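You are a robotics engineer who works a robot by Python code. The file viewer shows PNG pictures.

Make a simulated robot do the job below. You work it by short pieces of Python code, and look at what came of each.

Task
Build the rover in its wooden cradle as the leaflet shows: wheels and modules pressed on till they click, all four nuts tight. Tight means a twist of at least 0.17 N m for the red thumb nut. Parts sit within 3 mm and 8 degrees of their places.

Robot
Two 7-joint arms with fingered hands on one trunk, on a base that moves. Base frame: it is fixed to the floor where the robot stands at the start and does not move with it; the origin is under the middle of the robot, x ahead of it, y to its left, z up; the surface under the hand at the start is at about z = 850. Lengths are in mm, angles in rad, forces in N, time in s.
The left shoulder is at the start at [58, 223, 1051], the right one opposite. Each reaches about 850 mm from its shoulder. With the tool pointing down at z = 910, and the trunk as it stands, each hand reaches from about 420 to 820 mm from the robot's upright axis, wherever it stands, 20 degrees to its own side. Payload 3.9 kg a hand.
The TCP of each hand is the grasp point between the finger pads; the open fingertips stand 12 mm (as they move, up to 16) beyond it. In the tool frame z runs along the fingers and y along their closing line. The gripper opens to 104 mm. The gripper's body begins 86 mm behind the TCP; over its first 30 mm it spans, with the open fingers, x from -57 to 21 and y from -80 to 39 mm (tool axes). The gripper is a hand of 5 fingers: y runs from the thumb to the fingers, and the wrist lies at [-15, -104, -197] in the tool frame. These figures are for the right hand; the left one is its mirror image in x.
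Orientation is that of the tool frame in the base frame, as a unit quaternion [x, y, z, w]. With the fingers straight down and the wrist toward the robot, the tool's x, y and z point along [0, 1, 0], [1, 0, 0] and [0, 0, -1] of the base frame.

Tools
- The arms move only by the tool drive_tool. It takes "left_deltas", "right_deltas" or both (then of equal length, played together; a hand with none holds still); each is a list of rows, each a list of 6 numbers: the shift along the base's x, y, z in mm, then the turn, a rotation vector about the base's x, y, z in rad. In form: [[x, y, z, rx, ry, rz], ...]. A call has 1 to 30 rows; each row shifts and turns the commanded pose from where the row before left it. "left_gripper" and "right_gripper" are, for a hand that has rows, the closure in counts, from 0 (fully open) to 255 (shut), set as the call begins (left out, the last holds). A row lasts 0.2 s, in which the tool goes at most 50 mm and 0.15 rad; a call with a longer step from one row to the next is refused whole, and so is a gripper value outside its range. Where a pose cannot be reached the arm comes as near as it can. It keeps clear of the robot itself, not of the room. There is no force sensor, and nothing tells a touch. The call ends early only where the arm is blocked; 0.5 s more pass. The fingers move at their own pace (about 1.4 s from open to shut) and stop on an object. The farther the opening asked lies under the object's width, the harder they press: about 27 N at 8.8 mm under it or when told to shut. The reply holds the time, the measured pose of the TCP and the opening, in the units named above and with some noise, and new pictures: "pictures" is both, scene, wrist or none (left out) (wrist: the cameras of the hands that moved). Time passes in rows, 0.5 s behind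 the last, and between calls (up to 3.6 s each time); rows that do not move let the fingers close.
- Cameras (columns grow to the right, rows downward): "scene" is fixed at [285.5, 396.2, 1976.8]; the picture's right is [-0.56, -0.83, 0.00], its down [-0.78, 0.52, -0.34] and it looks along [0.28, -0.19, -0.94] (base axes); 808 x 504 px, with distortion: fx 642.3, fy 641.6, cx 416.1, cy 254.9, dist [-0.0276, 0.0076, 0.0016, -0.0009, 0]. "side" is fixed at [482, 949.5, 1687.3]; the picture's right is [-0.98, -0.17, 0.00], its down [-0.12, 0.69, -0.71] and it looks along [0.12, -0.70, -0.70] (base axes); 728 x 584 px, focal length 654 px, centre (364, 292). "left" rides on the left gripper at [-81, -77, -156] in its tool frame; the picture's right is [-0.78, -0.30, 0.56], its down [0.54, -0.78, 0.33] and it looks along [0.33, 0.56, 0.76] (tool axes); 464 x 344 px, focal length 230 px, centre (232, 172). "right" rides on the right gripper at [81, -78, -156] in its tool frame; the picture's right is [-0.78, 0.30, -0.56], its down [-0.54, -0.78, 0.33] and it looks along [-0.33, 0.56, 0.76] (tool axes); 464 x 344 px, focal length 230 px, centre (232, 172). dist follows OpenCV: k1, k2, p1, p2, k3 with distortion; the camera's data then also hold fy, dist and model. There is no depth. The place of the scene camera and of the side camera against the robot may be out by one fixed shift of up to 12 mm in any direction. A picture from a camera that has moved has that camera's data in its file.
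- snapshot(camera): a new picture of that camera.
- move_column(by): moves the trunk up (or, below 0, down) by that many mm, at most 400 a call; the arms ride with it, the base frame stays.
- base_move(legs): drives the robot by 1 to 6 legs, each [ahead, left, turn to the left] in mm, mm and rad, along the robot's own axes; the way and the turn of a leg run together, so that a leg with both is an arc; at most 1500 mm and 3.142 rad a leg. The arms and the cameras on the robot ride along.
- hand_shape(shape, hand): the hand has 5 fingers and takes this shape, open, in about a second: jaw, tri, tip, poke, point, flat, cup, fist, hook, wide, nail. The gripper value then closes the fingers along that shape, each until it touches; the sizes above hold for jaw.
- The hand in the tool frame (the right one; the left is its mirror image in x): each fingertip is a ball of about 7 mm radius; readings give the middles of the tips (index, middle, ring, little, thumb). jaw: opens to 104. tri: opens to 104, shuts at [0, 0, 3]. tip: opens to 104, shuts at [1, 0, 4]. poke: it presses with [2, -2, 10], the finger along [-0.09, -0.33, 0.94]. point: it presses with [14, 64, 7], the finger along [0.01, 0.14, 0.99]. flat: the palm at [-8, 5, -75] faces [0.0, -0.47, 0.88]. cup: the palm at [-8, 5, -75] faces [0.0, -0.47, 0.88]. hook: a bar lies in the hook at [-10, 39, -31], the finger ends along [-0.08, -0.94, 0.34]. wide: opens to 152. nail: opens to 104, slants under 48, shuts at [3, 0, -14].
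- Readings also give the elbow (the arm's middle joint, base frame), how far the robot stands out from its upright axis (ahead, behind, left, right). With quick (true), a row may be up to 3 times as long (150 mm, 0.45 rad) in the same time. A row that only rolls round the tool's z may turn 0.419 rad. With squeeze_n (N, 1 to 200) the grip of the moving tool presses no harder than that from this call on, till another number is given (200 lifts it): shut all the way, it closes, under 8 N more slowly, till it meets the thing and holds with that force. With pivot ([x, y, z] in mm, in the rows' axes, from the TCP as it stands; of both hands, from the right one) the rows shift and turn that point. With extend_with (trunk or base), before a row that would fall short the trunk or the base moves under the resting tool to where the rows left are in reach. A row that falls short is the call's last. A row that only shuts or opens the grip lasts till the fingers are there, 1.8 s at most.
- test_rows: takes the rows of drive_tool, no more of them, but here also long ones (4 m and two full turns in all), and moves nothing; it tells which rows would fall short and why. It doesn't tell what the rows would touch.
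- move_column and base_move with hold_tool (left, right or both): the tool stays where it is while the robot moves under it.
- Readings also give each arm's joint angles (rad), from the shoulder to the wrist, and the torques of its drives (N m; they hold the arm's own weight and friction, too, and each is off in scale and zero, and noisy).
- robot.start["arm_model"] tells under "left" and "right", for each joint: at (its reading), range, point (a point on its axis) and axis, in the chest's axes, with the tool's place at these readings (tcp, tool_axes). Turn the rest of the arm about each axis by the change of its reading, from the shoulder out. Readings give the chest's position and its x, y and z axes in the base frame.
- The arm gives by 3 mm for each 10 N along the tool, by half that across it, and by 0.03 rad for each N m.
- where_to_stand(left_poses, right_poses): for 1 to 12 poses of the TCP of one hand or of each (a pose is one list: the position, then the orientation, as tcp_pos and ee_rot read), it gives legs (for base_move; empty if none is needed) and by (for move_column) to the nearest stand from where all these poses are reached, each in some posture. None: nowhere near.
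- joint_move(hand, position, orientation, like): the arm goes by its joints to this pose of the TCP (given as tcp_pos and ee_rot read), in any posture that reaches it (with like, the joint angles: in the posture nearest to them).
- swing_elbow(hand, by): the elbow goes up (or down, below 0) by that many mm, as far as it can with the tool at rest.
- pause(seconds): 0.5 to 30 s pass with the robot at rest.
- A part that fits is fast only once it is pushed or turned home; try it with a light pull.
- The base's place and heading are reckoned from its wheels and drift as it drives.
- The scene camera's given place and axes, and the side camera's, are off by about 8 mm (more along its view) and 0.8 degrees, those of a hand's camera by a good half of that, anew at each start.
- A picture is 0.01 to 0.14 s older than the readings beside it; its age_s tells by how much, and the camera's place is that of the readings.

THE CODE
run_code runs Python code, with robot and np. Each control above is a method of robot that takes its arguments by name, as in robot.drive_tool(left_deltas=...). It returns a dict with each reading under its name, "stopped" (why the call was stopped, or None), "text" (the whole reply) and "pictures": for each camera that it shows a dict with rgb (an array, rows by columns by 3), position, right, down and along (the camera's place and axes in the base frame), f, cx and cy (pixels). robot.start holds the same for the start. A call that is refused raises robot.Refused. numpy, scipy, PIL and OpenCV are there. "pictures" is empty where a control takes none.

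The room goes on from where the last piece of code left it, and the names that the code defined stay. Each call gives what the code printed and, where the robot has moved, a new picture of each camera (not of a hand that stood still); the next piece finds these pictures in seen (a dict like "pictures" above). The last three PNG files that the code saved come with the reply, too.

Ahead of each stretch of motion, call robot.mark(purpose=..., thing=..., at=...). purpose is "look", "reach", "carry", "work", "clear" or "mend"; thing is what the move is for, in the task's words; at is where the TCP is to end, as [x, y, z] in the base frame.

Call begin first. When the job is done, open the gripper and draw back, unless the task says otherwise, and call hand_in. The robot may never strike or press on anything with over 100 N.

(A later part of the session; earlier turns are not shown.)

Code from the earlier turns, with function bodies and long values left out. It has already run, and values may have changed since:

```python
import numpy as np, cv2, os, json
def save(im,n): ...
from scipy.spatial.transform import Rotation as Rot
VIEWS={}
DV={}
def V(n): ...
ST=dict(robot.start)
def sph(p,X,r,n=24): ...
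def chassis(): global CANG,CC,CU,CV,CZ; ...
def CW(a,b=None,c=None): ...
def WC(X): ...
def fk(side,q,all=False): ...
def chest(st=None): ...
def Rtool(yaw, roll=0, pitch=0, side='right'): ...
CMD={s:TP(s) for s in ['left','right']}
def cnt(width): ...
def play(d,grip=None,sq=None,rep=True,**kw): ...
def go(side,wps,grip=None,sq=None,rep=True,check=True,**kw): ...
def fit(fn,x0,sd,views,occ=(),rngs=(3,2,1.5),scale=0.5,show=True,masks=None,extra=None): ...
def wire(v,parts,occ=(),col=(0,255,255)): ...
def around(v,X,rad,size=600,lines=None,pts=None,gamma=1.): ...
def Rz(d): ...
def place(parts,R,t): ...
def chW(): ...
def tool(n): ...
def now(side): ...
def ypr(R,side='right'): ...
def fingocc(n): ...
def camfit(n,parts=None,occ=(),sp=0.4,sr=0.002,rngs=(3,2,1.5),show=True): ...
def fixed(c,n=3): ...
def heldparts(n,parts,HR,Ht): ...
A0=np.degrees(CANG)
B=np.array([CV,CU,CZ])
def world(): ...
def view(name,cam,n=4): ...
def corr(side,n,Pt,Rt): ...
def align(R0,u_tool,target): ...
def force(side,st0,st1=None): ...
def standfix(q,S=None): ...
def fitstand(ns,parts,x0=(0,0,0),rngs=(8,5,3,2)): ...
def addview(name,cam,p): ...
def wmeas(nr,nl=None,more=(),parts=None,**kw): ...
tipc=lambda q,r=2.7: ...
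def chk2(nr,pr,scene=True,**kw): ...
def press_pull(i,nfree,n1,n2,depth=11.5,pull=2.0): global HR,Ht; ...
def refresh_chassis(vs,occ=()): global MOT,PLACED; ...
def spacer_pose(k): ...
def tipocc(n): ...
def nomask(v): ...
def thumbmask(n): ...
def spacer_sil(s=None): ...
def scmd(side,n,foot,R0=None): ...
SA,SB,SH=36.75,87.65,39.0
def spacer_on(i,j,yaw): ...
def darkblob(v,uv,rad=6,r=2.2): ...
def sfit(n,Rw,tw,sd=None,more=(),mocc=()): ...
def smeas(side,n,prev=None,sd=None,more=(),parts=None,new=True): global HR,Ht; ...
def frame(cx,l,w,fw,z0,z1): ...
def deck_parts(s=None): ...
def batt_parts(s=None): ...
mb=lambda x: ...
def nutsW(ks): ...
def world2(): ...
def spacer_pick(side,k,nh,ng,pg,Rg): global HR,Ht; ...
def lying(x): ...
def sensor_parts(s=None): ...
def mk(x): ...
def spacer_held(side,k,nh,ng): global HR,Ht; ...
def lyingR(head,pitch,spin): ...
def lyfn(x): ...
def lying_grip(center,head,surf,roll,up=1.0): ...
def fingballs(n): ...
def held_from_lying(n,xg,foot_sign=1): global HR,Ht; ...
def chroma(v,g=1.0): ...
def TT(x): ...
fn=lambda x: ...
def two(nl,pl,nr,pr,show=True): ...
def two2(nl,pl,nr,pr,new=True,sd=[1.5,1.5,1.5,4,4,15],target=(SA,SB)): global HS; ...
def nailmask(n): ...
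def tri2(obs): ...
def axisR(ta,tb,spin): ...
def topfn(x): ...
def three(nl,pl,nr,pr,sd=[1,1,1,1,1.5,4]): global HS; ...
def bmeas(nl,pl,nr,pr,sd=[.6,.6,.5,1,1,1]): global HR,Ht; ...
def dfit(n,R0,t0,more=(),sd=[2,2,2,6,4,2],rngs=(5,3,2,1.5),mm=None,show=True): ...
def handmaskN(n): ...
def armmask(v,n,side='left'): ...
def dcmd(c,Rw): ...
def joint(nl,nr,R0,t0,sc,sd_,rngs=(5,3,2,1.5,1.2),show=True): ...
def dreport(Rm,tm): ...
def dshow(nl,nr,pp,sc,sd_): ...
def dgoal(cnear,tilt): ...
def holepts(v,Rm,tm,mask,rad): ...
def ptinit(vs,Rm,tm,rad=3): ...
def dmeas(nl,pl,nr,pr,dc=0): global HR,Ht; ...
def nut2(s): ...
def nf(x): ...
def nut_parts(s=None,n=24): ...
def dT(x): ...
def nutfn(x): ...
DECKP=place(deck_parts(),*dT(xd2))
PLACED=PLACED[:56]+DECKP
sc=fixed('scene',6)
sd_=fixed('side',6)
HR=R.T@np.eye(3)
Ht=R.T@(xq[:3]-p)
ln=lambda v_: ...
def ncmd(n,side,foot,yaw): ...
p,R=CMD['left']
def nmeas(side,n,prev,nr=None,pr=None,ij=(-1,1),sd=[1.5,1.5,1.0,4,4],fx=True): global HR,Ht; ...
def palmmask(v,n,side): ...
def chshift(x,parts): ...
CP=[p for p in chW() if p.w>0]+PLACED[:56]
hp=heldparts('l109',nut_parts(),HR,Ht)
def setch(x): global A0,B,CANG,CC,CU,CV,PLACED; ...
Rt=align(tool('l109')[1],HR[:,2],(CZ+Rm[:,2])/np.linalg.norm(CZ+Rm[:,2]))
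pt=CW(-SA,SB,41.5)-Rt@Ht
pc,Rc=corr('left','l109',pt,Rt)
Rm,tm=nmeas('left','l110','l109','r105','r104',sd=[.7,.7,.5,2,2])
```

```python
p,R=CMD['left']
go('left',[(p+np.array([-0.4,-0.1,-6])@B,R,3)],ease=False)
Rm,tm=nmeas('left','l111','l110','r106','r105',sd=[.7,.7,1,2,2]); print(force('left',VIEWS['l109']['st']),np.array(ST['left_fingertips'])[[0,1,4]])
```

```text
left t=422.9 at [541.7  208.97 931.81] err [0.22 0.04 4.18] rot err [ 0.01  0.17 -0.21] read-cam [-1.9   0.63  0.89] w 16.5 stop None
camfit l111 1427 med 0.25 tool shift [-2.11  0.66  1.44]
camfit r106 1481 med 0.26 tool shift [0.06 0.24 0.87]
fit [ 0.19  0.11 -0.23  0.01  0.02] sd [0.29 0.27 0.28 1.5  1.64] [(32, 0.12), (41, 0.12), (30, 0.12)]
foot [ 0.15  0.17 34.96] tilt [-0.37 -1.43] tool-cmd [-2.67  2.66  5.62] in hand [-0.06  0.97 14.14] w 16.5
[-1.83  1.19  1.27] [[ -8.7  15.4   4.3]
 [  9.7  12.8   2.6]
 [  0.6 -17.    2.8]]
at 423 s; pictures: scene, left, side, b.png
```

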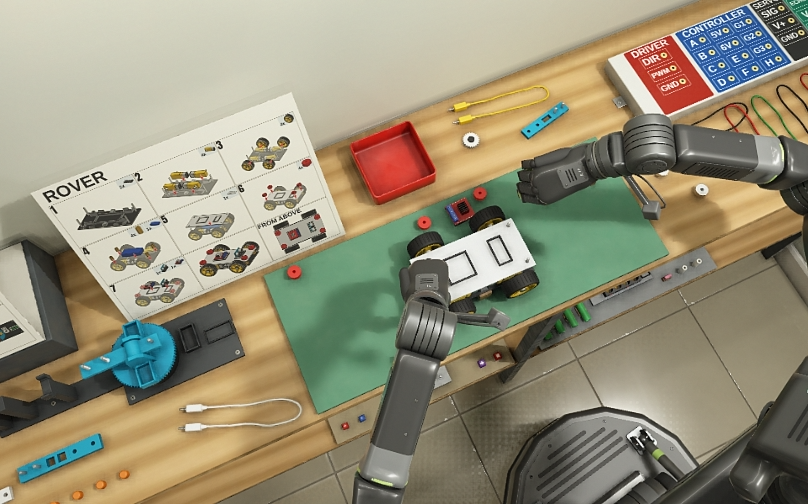

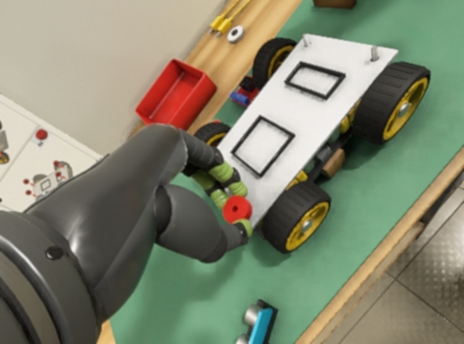

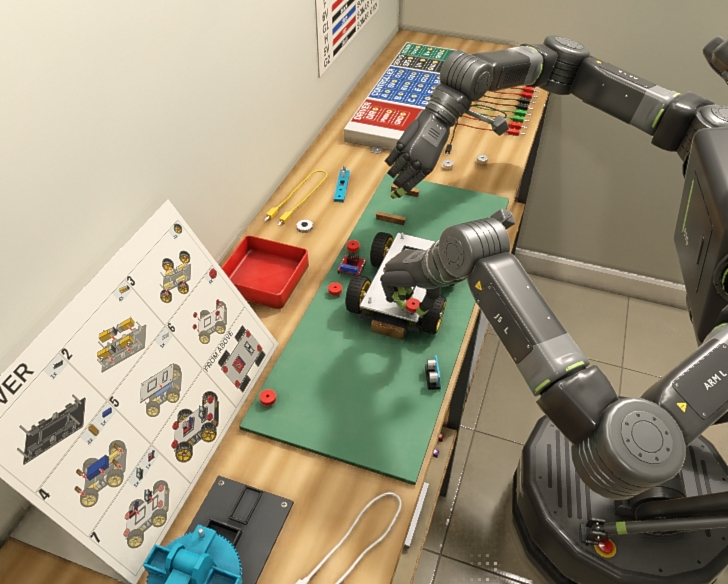

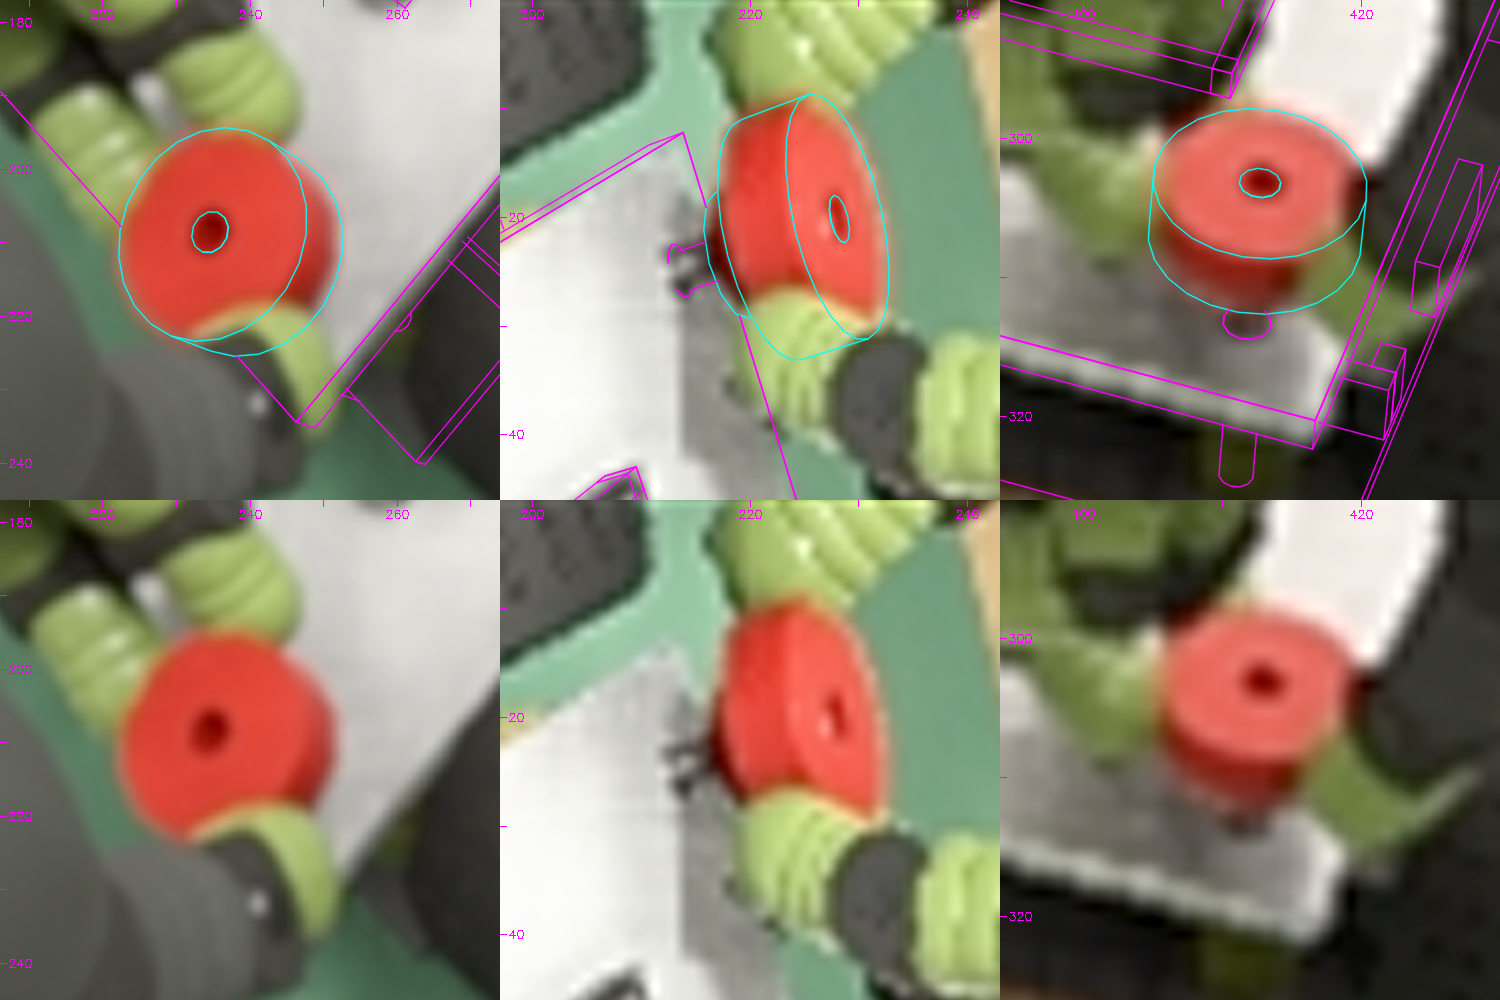

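```python
def wheeldist(X,tilt=5.5):
    """distance of chassis-frame points to the nearest wheel"""
    X=np.abs(np.atleast_2d(X)*[1,1,0])+np.atleast_2d(X)*[0,0,1]; t=np.radians(tilt); u=np.array([np.cos(t),0,-np.sin(t)]); c=np.array([66.45+(5.5-tilt)*0.17,61.7,9.6+(5.5-tilt)*0.47])
    d=X-c; ax=np.abs(d@u); rad=np.linalg.norm(d-np.outer(d@u,u),axis=1); ga=ax-(11.7-1.5); gr=rad-(32.1-1.5)
    return np.where((ga>0)&(gr>0),np.hypot(ga,gr),np.maximum(ga,gr))-1.5
def fspheres(side,op=0):
    s=1 if side=='left' else -1
    return [((s*-9,15+op,4),7),((s*-9,22+op,-14),7.7),((s*9.3,14+op,3.5),7),((s*9.3,21+op,-15),7.7),((s*-9,21+op,8),2.5),((s*9.3,20+op,8),2.5),((0,-17.5-op,2.8),9),((-2*s,-23-op,-7),9.3),((-3*s,-29-op,-17),9.5),((0,-24-op,7),3)]
def nutclear(side,i,j,yaw,cfoot,op=0,tilt=5.5,hz=14.0):
    R=Rtool(yaw,0,0,side); p=CW(i*SA,j*SB,cfoot)-R@[0,0.7,hz]
    S=fspheres(side,op); X=np.array([WC(p+R@np.array(q)) for q,r in S]); return (wheeldist(X,tilt)-np.array([r for q,r in S])).min()
ys=np.arange(-140,121,10); print('   ',ys)
for cf in(34,31,27.5):
    for op in(0,5):
        for tl in(5.5,1.5): print(cf,op,tl,np.array([int(round(nutclear('left',-1,1,y,cf,op,tl))) for y in ys]))
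```

```text
[-140 -130 -120 -110 -100  -90  -80  -70  -60  -50  -40  -30  -20  -10    0   10   20   30   40   50   60   70   80   90  100  110  120]
34 0 5.5 [ 0  1  2  4  6  8 11 14 14 12  9  7  5  3  1  0 -2 -1  2  4  6  9 12 14 12 10  8]
34 0 1.5 [-2 -1  1  2  4  6  9 12 13 10  8  6  4  2  0 -1 -3 -2  0  2  5  8 11 13 11  8  6]
34 5 5.5 [-2 -2  0  2  5  9 12 16 16 13 10  7  5  2  0 -2 -3 -4 -1  1  5  8 12 16 14 12  9]
34 5 1.5 [-4 -4 -2  1  4  7 11 14 15 12  9  7  4  1 -1 -3 -5 -5 -3 -1  3  7 11 15 13 11  8]
31 0 5.5 [-2  0  1  3  5  7 10 13 12 10  7  5  3  1 -1 -2 -4 -1  1  3  6  9 12 12 10  8  6]
31 0 1.5 [-3 -1 -1  1  3  6  9 12 11  9  6  4  1 -1 -2 -4 -5 -3 -1  1  4  7 10 11  9  7  4]
31 5 5.5 [-5 -3 -1  2  5  8 12 16 14 11  8  5  3  0 -2 -5 -6 -5 -3  0  4  8 12 15 13 10  7]
31 5 1.5 [-6 -5 -3  0  3  7 11 14 13 10  7  5  2 -1 -3 -6 -7 -7 -4 -1  2  6 10 14 12  9  6]
27.5 0 5.5 [-2 -1  0  2  5  7 10 13 10  8  5  2  0 -2 -4 -5 -4 -2  0  3  5  8 12 10  8  5  3]
27.5 0 1.5 [-3 -3 -1  1  3  6  9 12  9  7  4  1 -1 -3 -5 -6 -5 -4 -1  1  4  7 10  9  7  4  2]
27.5 5 5.5 [-5 -4 -1  1  5  8 12 15 12  9  6  3  0 -3 -5 -8 -8 -6 -3  0  4  8 12 13 11  8  5]
27.5 5 1.5 [ -7  -5  -3   0   3   7  10  14  11   8   5   2  -1  -4  -6  -9 -10  -7  -5  -1   2   6  10  12  10   7   4]
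at 423 s; pictures: none, as the robot has not moved
```

```python
p,R=CMD['left']
go('left',[(p+np.array([0,0,-4])@B,R,3)],ease=False)
Rm,tm=nmeas('left','l112','l111','r107','r106',sd=[.7,.7,1.5,2,2]); print(force('left',VIEWS['l111']['st']),np.array(ST['left_fingertips'])[[0,1,4]],ST['left_joint torques'])
```

```text
left t=423.7 at [541.97 209.8  928.37] err [0.48 0.86 4.74] rot err [-0.04  0.18 -0.17] read-cam [-1.77  0.3   1.63] w 16.5 stop None
camfit l112 1428 med 0.25 tool shift [-1.8   0.48  1.9 ]
camfit r107 1482 med 0.28 tool shift [0.14 0.14 0.76]
fit [ 0.06  0.03  0.12  0.09 -0.27] sd [0.29 0.27 0.28 1.5  1.65] [(31, 0.14), (42, 0.23), (30, 0.18)]
foot [ 0.71  0.94 32.11] tilt [-0.64 -1.47] tool-cmd [-2.21  3.39  6.64] in hand [ 0.02  1.05 14.01] w 16.5
[ 0.74 -1.24 -0.75] [[ -8.7  15.4   4.3]
 [  9.7  12.8   2.6]
 [  0.6 -17.    2.8]] [14.32, 0.31, 7.22, 0.39, -0.44, 0.83, 0.04]
at 424 s; pictures: scene, side, b.png
```

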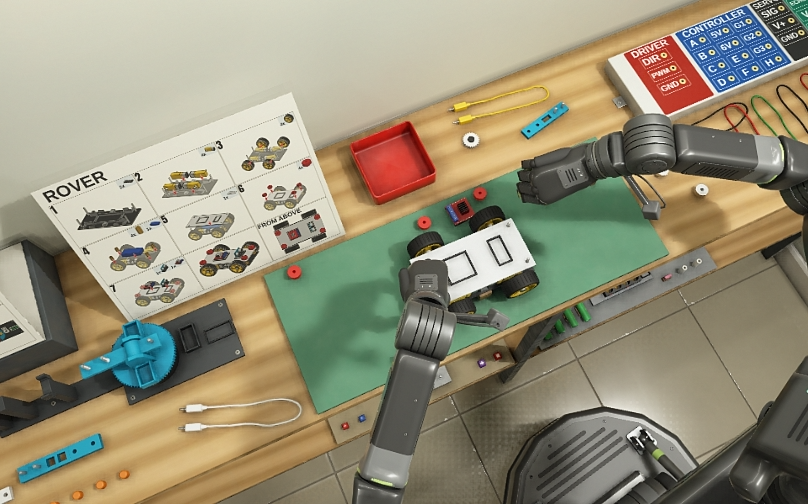

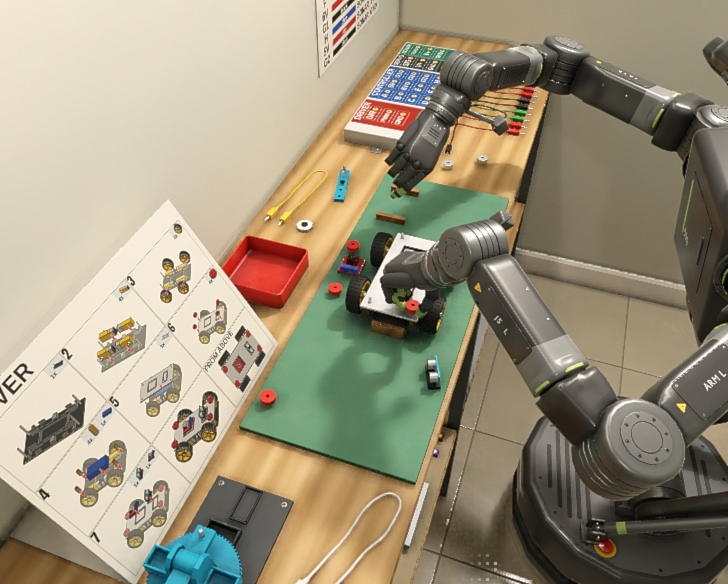

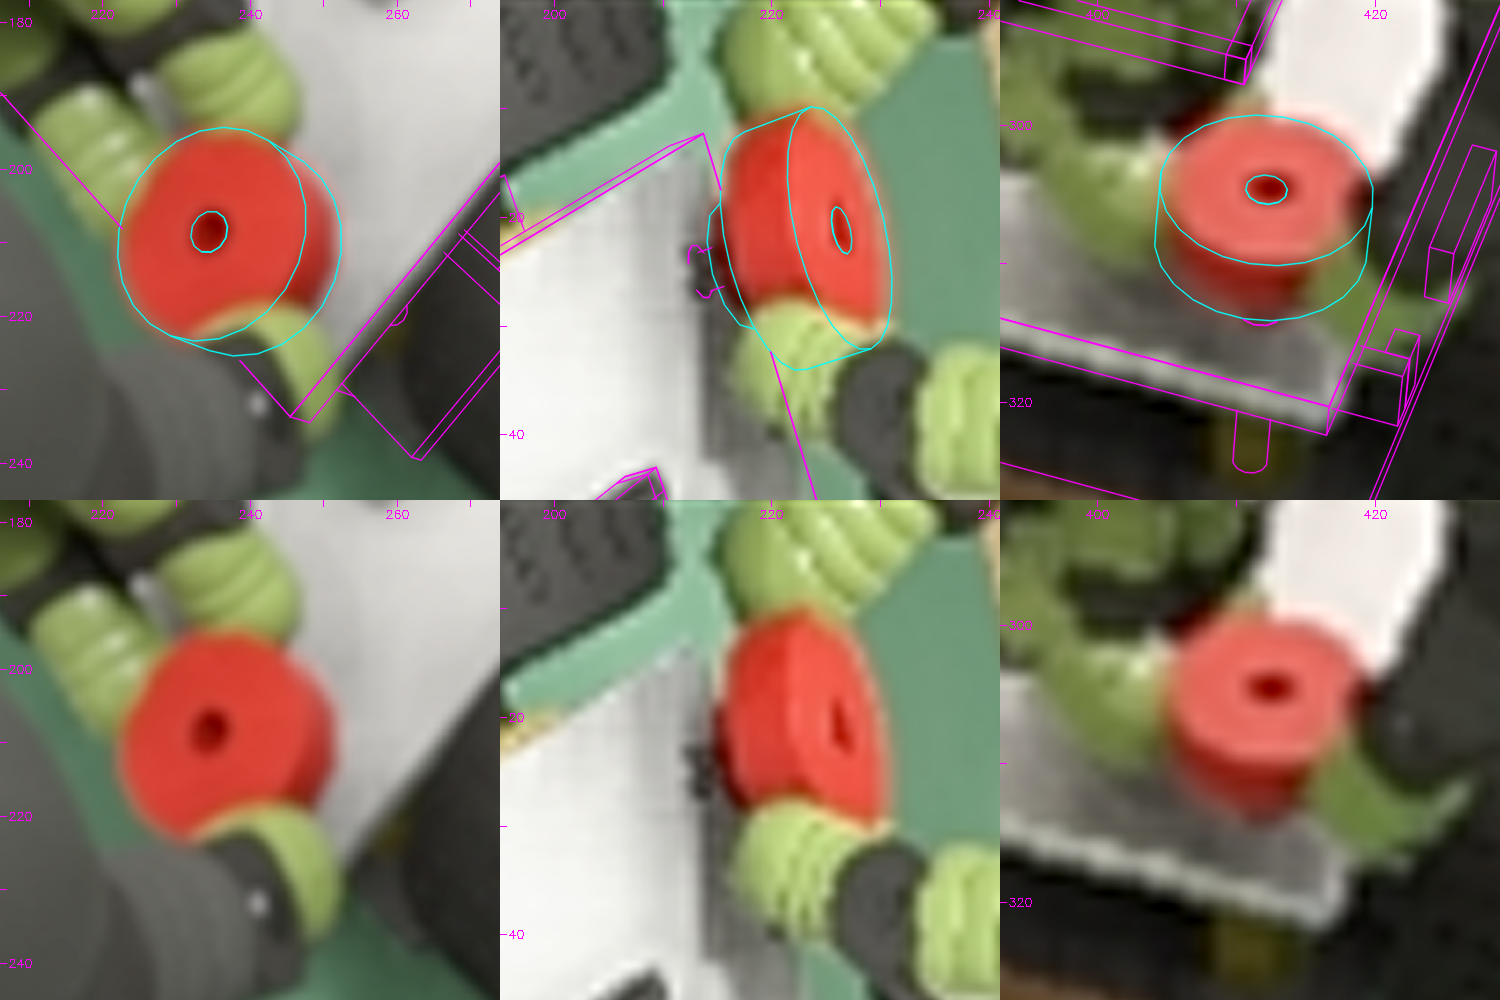

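```python
p,R=CMD['left']
go('left',[(p+np.array([-0.2,-0.3,-3])@B,R,2)],ease=False)
Rm,tm=nmeas('left','l113','l112','r108','r107',sd=[.7,.7,1.5,2,2]); print(force('left',VIEWS['l111']['st']),np.array(ST['left_fingertips'])[[0,1,4]],ST['left_joint torques'])
```

```text
left t=424.3 at [541.3  209.9  924.56] err [0.06 1.23 3.93] rot err [-0.04  0.02 -0.16] read-cam [-1.7   0.3   2.24] w 16.6 stop None
camfit l113 1432 med 0.26 tool shift [-1.68  0.36  2.83]
camfit r108 1473 med 0.28 tool shift [0.15 0.21 0.74]
fit [-0.05 -0.3   0.19  0.03 -0.21] sd [0.29 0.28 0.29 1.5  1.65] [(31, 0.15), (42, 0.13), (30, 0.24)]
foot [ 0.18  0.54 29.43] tilt [-0.96 -1.49] tool-cmd [-2.56  3.59  6.76] in hand [-0.26  1.15 13.83] w 16.6
[-0.59 -0.03 -2.24] [[ -8.7  15.4   4.3]
 [  9.7  12.8   2.6]
 [  0.6 -17.    2.8]] [13.47, 1.17, 6.34, 0.38, -0.26, 0.4, -0.04]
at 424 s; pictures: scene, side, b.png
```

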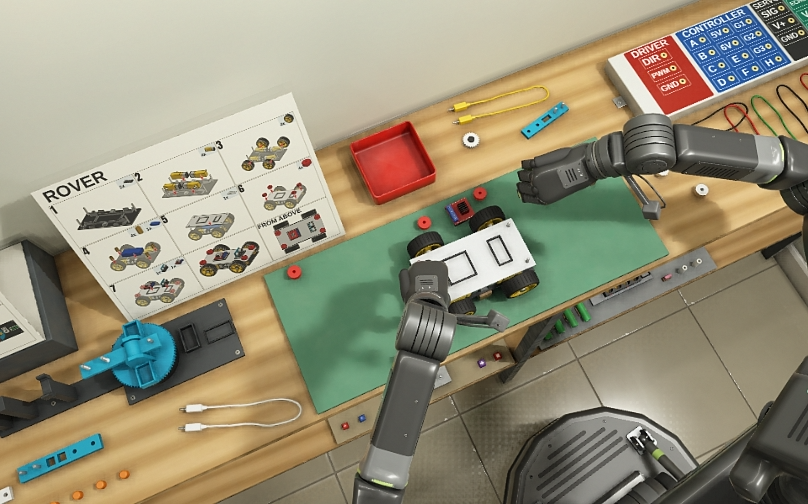

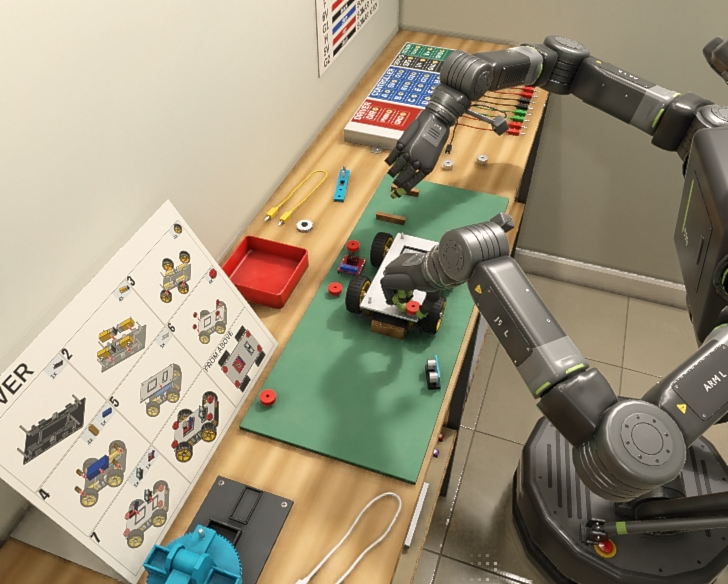

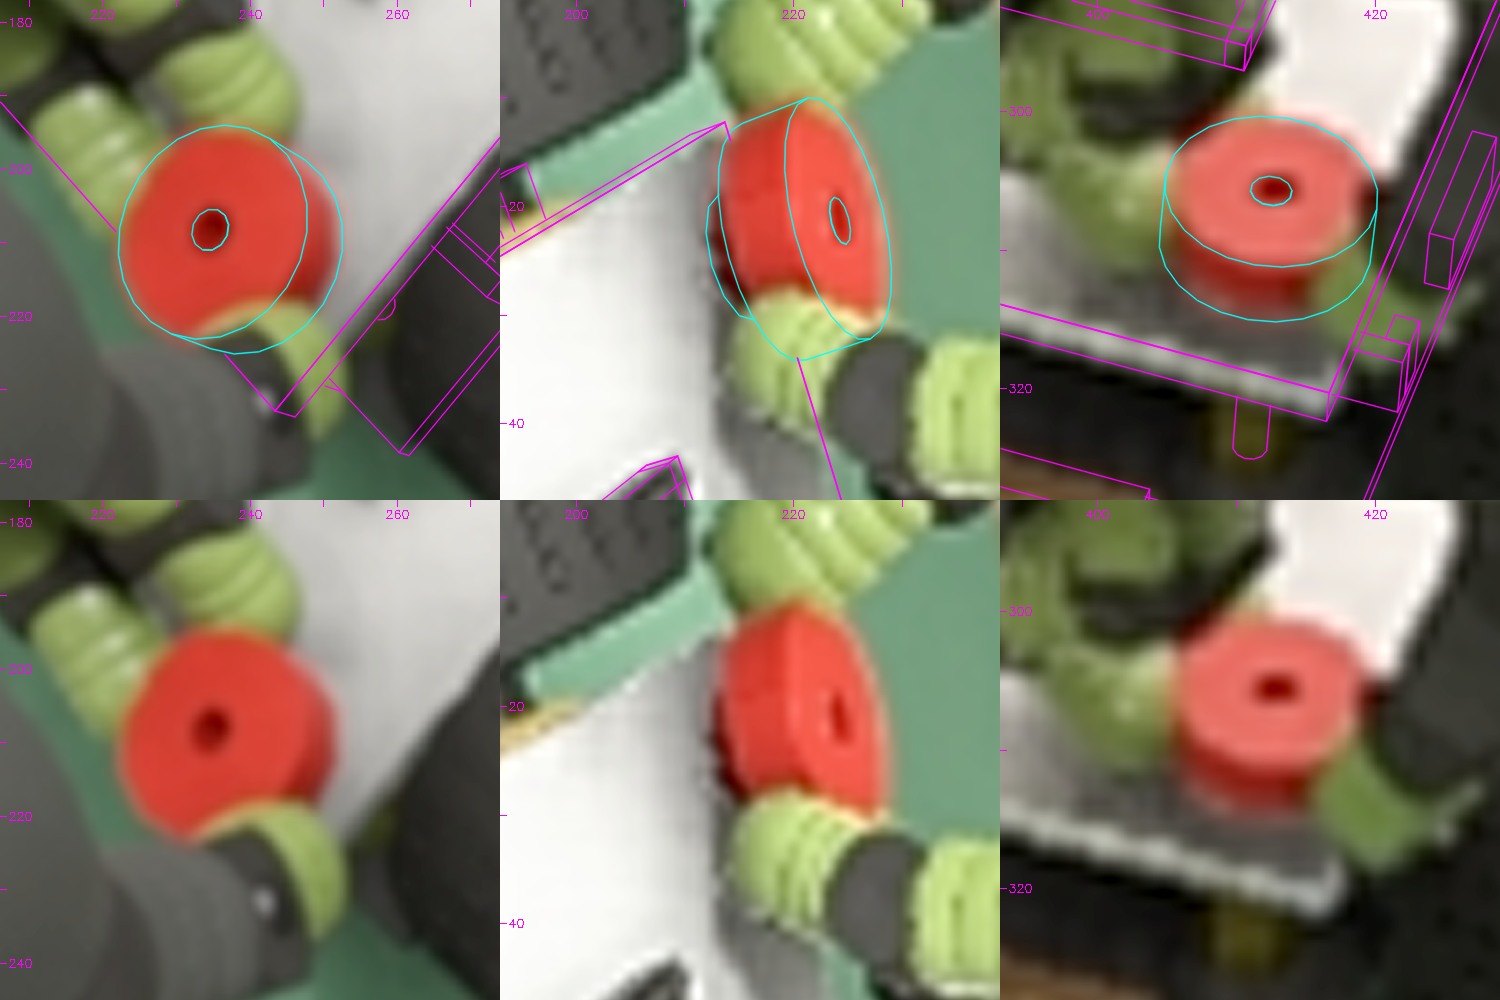

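```python
def wrench(side,st0,st1=None):
    st1=st1 or ST; c,Rc_=chest(); q=np.array(st1[side+'_joint angles']); P_,R_,pts,axs=fk(side,q,True)
    J=np.cross(axs,(P_-pts)/1000)@Rc_.T; Ja=axs@Rc_.T; d=np.array(st1[side+'_joint torques'])-np.array(st0[side+'_joint torques'])
    sg=np.array([.7,.6,.4,.25,.1,.1,.04]); A=np.hstack([J,Ja]); pr=np.array([50,50,50,.1,.1,1.])
    return np.linalg.lstsq(np.vstack([A/sg[:,None],np.diag(1/pr)]),np.r_[d/sg,np.zeros(6)],rcond=None)[0]
def turn(side,deg,shift=(0,0,0),grip=None,sq=None,step=7.8):
    p,R=CMD[side]; piv=p+R@Ht; n=max(1,int(np.ceil(abs(deg)/step))); Ps=[p]
    for k in range(1,n+1): Ps.append(piv+np.array(shift)*k/n-Rz(deg*k/n)@R@Ht)
    rows=np.hstack([np.diff(Ps,axis=0),np.tile([0,0,np.radians(deg/n)],(n,1))])
    return play({side:rows},None if grip is None else {side:grip},sq,rep=False)
def line(side): print(round(ypr(CMD[side][1],side)[0]),'tq',ST[side+'_joint torques'],'w',ST[side+'_width'],'tips',np.array(ST[side+'_fingertips'])[[0,1,4]].ravel(),'err',B@(now(side)[0]-CMD[side][0]),ST['stopped'])
robot.mark(purpose='work',thing='red thumb nut on near-left stud',at=tool('l113')[0].tolist())
p,R=CMD['left']; go('left',[(p+[0,0,-1.2],R,1)],ease=False,rep=False); line('left')
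for k in range(3): turn('left',-25,np.array([0,-0.4,-0.3])@B); line('left')
Rm,tm=nmeas('left','l114','l113','r109','r108',sd=[.7,.7,1.5,2,2])
```

```text
-32 tq [12.4, 0.24, 5.75, -0.21, -0.3, 0.59, 0.0] w 16.6 tips [ -8.7  15.4   4.3   9.7  12.8   2.6   0.6 -17.    2.8] err [-0.    1.05  4.74] None
-57 tq [12.78, 0.3, 5.83, 0.77, 0.11, 0.5, -0.09] w 16.0 tips [ -8.7  15.4   4.3   8.5  13.7   5.   -0.9 -16.8   2.7] err [0.28 1.38 6.1 ] None
-82 tq [12.96, -0.22, 4.51, 1.06, 0.21, 0.47, -0.11] w 16.0 tips [ -8.7  15.4   4.3   8.5  13.7   5.   -0.9 -16.8   2.7] err [-0.52 -0.26  6.68] None
-107 tq [15.02, -0.07, 3.84, 1.06, -0.06, 0.57, -0.13] w 16.0 tips [ -8.7  15.4   4.3   8.5  13.7   5.    0.1 -17.7   2.6] err [-0.59  0.82  5.49] None
camfit l114 464 med 0.26 tool shift [-0.28  0.73  2.66]
camfit r109 1453 med 0.29 tool shift [0.17 0.25 0.62]
fit [-0.41  0.24  0.63 -0.05 -0.11] sd [0.33 0.38 0.62 1.8  1.76] [(30, 0.14), (9, 0.35), (31, 0.25)]
foot [ 0.66 -0.22 29.35] tilt [-1.7   0.89] tool-cmd [-1.68  3.78  8.15] in hand [-0.7   0.97 13.22] w 16.0
at 428 s; pictures: scene, left, side, b.png
```

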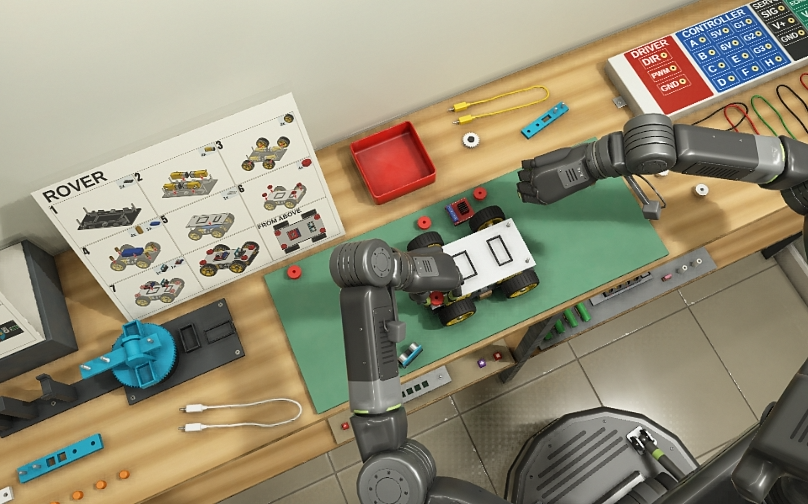

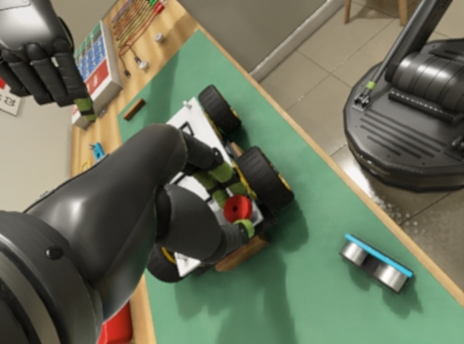

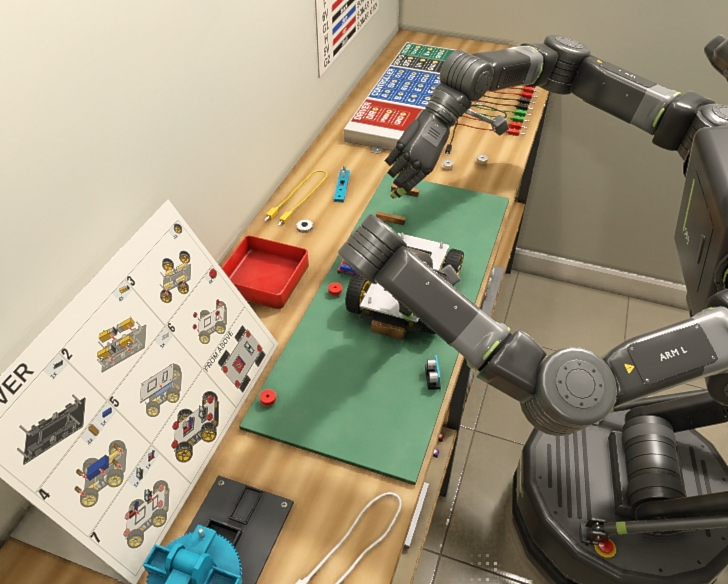

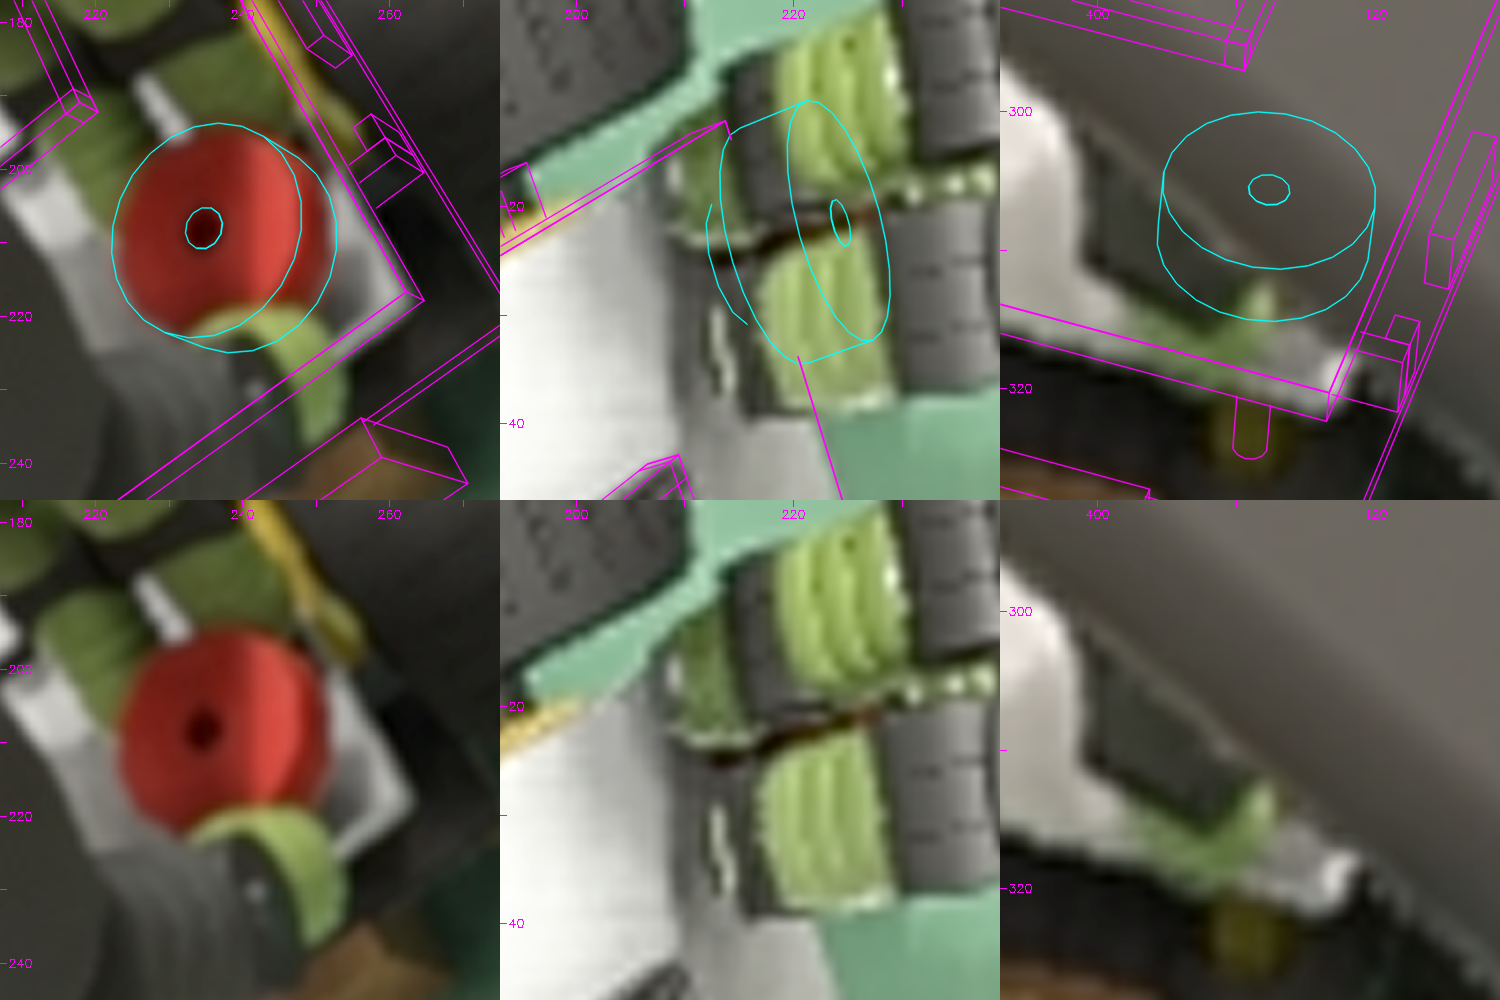

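```python
Ht=np.array([-0.3,1.0,13.8])
def turnrows(side,deg,shift=(0,0,0),step=7.8,start=None):
    p,R=start or CMD[side]; piv=p+R@Ht; n=max(1,int(np.ceil(abs(deg)/step))); Ps=[p]
    for k in range(1,n+1): Ps.append(piv+np.array(shift)*k/n-Rz(deg*k/n)@R@Ht)
    return np.hstack([np.diff(Ps,axis=0),np.tile([0,0,np.radians(deg/n)],(n,1))])
rows=np.vstack([np.tile([0,0,1.4,0,0,0],(2,1)),turnrows('left',79,np.array([0,1.2,0])@B,step=8.4)])
play({'left':rows},{'left':cnt(31)},rep=False); line('left')
def nfree(side,n,prev,ij,nr=None,pr=None,c0=29.):
    view(n,side,n=5); DV[n]=DV[prev].copy(); fn=lambda x:place(nut_parts(),Rot.from_rotvec(np.radians(np.r_[x[3:],0]@B)).as_matrix(),CW(ij[0]*SA+x[0],ij[1]*SB+x[1],x[2])); x0=[0,0,c0,0,0]
    v=camfit(n,parts=world(),occ=fingocc(n)+fn(x0),sp=2,sr=0.003,show=False); more=[]; mm=[]
    if nr:
        o='right' if side=='left' else 'left'; view(nr,o,n=5); DV[nr]=DV[pr].copy(); vo=camfit(nr,parts=world(),occ=fingocc(n)+fn(x0),sp=1.5,sr=0.003,show=False); more=[vo]; mm=[None]
    fxs=[fixed('side',6),fixed('scene',6)]; more+=fxs; mm+=[palmmask(q,n,side) for q in fxs]
    x=fit(fn,x0,[.4,.4,2,1,1],[v]+more,occ=fingocc(n)+world(),masks=[None]+mm,rngs=(3,2,1.5)); p,R=tool(n)
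    print('nut in tool',R.T@(CW(ij[0]*SA+x[0],ij[1]*SB+x[1],x[2])-p),'tool-cmd',B@(p-CMD[side][0]))
    ln=lambda v_:wire(v_,fn(x))+wire(v_,DECKP,fn(x),col=(255,0,255)); vs=([v]+more)[:3]; X=CW(ij[0]*SA,ij[1]*SB,34)
    save(np.vstack([np.hstack([around(v_,X,30,500,lines=ln(v_),gamma=.8) for v_ in vs]),np.hstack([around(v_,X,30,500,gamma=.8) for v_ in vs])]),'b.png'); return x
x=nfree('left','l115','l113',(-1,1),'r110','r109')
```

```text
-28 tq [14.05, 1.02, 7.37, 0.89, -0.25, 0.6, 0.02] w 30.9 tips [ -8.8  21.8   4.    9.2  23.3   4.7  -0.1 -23.    3.3] err [-0.07  0.36  3.82] None
fit [-0.06  0.09 29.28 -0.25 -0.27] sd [0.25 0.26 0.25 0.8  0.8 ] [(42, 0.26), (58, 0.25), (42, 0.36)]
nut in tool [-0.44  1.18 13.45] tool-cmd [-2.84  3.21  5.53]
at 431 s; pictures: scene, left, side, b.png
```

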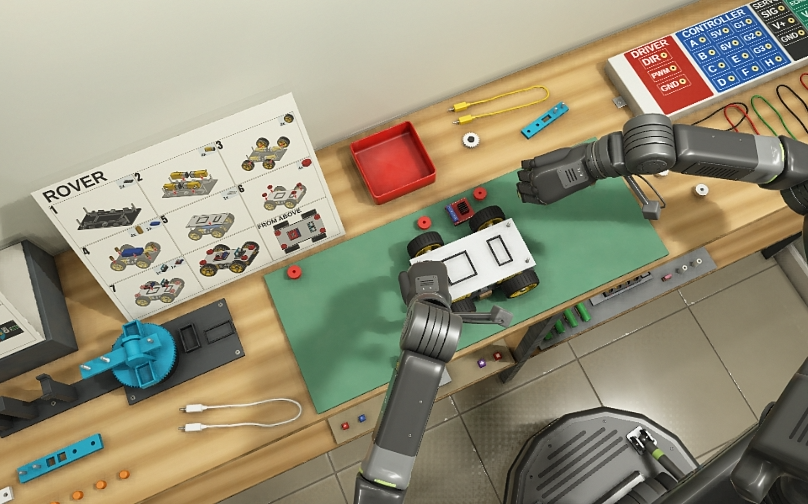

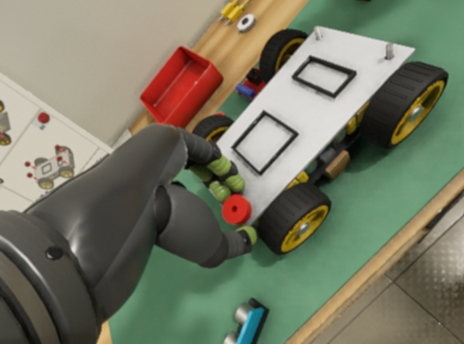

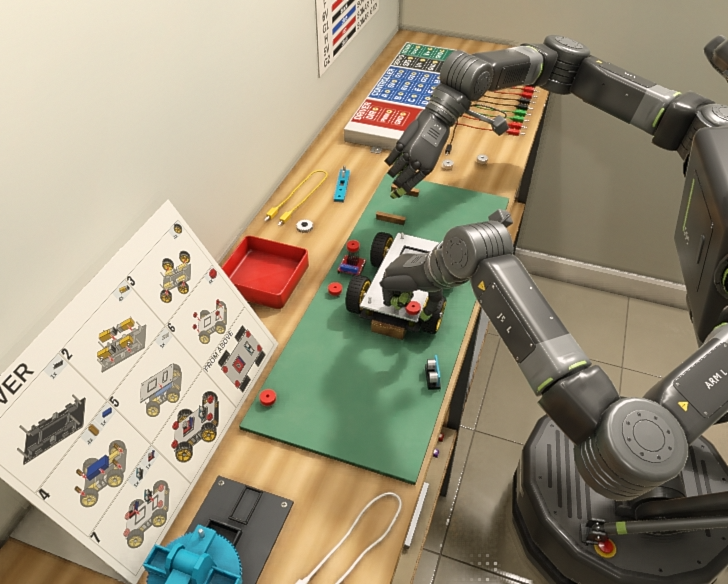

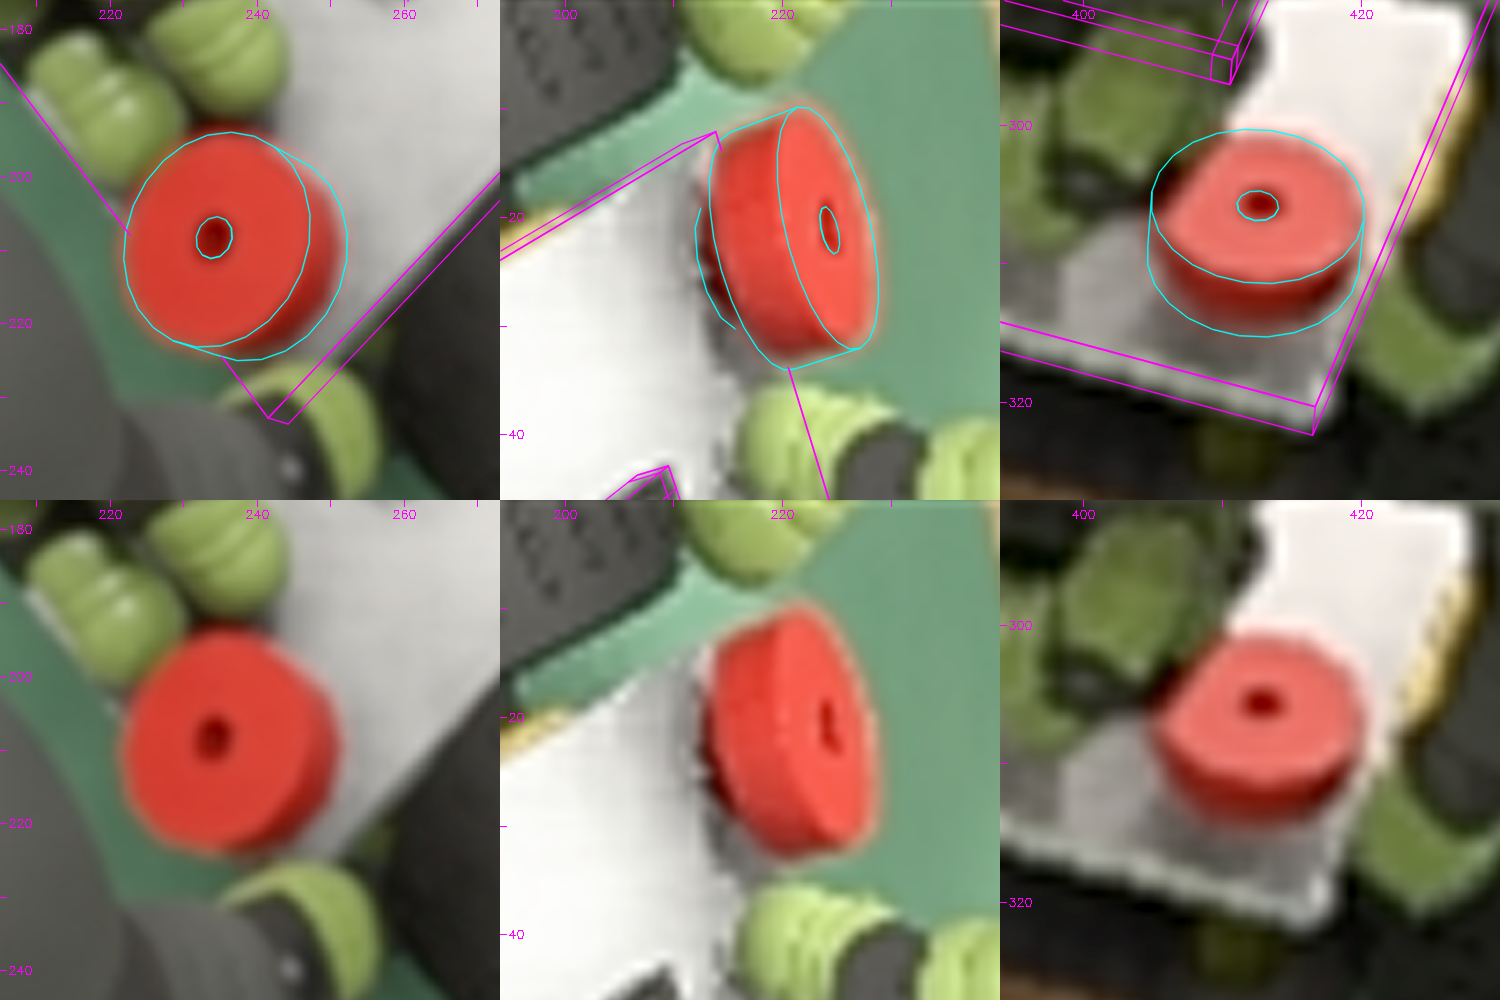

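```python
def stroke(side,deg=80,sq=12,dz=-1.3,sh=(0,-1.2,0),split=1):
    rows=np.vstack([np.zeros((1,6)),turnrows(side,-deg,np.array(sh)@B+[0,0,dz],step=8.1)])
    cuts=[0]+[1+int(round((len(rows)-1)*(k+1)/split)) for k in range(split)]
    for k in range(split): play({side:rows[cuts[k]:cuts[k+1]]},{side:255} if k==0 else None,sq,rep=False); print(ST['time_s'],end=' '); line(side)
def back(side,deg=80,dz=1.15,sh=(0,1.2,0)):
    rows=np.vstack([np.tile([0,0,dz/2,0,0,0],(2,1)),turnrows(side,deg,np.array(sh)@B,step=8.4)])
    play({side:rows},{side:cnt(30)},rep=False)
for k in range(2): stroke('left'); back('left'); line('left')
x=nfree('left','l116','l115',(-1,1),'r111','r110')
```

```text
434.2 -108 tq [18.66, -1.0, 5.64, 1.2, 0.8, 0.85, -0.15] w 17.4 tips [-10.6  13.    4.4   7.5  15.1   3.5  -0.5 -16.4   2.9] err [-0.81  2.98  3.94] None
-28 tq [14.69, 0.04, 7.16, -0.31, -0.24, 0.68, -0.04] w 29.7 tips [ -9.4  22.    4.7   7.7  21.9   3.5  -0.6 -22.    3.5] err [-0.72  0.89  4.42] None
441.1 -108 tq [17.13, -1.02, 5.49, 1.68, 0.94, 0.42, -0.12] w 15.5 tips [ -9.2  14.8   4.2   9.3  14.    2.4   0.4 -17.4   2.4] err [-0.26  2.54  4.69] None
-28 tq [14.23, 0.08, 7.66, 0.34, -0.22, 0.75, 0.01] w 29.6 tips [ -8.5  21.7   4.2   8.7  21.8   2.9  -1.  -23.1   3.2] err [-1.26  0.97  2.92] None
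fit [ 0.1   0.03 28.79 -0.18 -0.01] sd [0.25 0.26 0.25 0.81 0.81] [(38, 0.24), (57, 0.27), (46, 0.37)]
nut in tool [ 0.19  2.01 13.62] tool-cmd [-3.72  2.81  5.52]
at 445 s; pictures: scene, side, b.png
```

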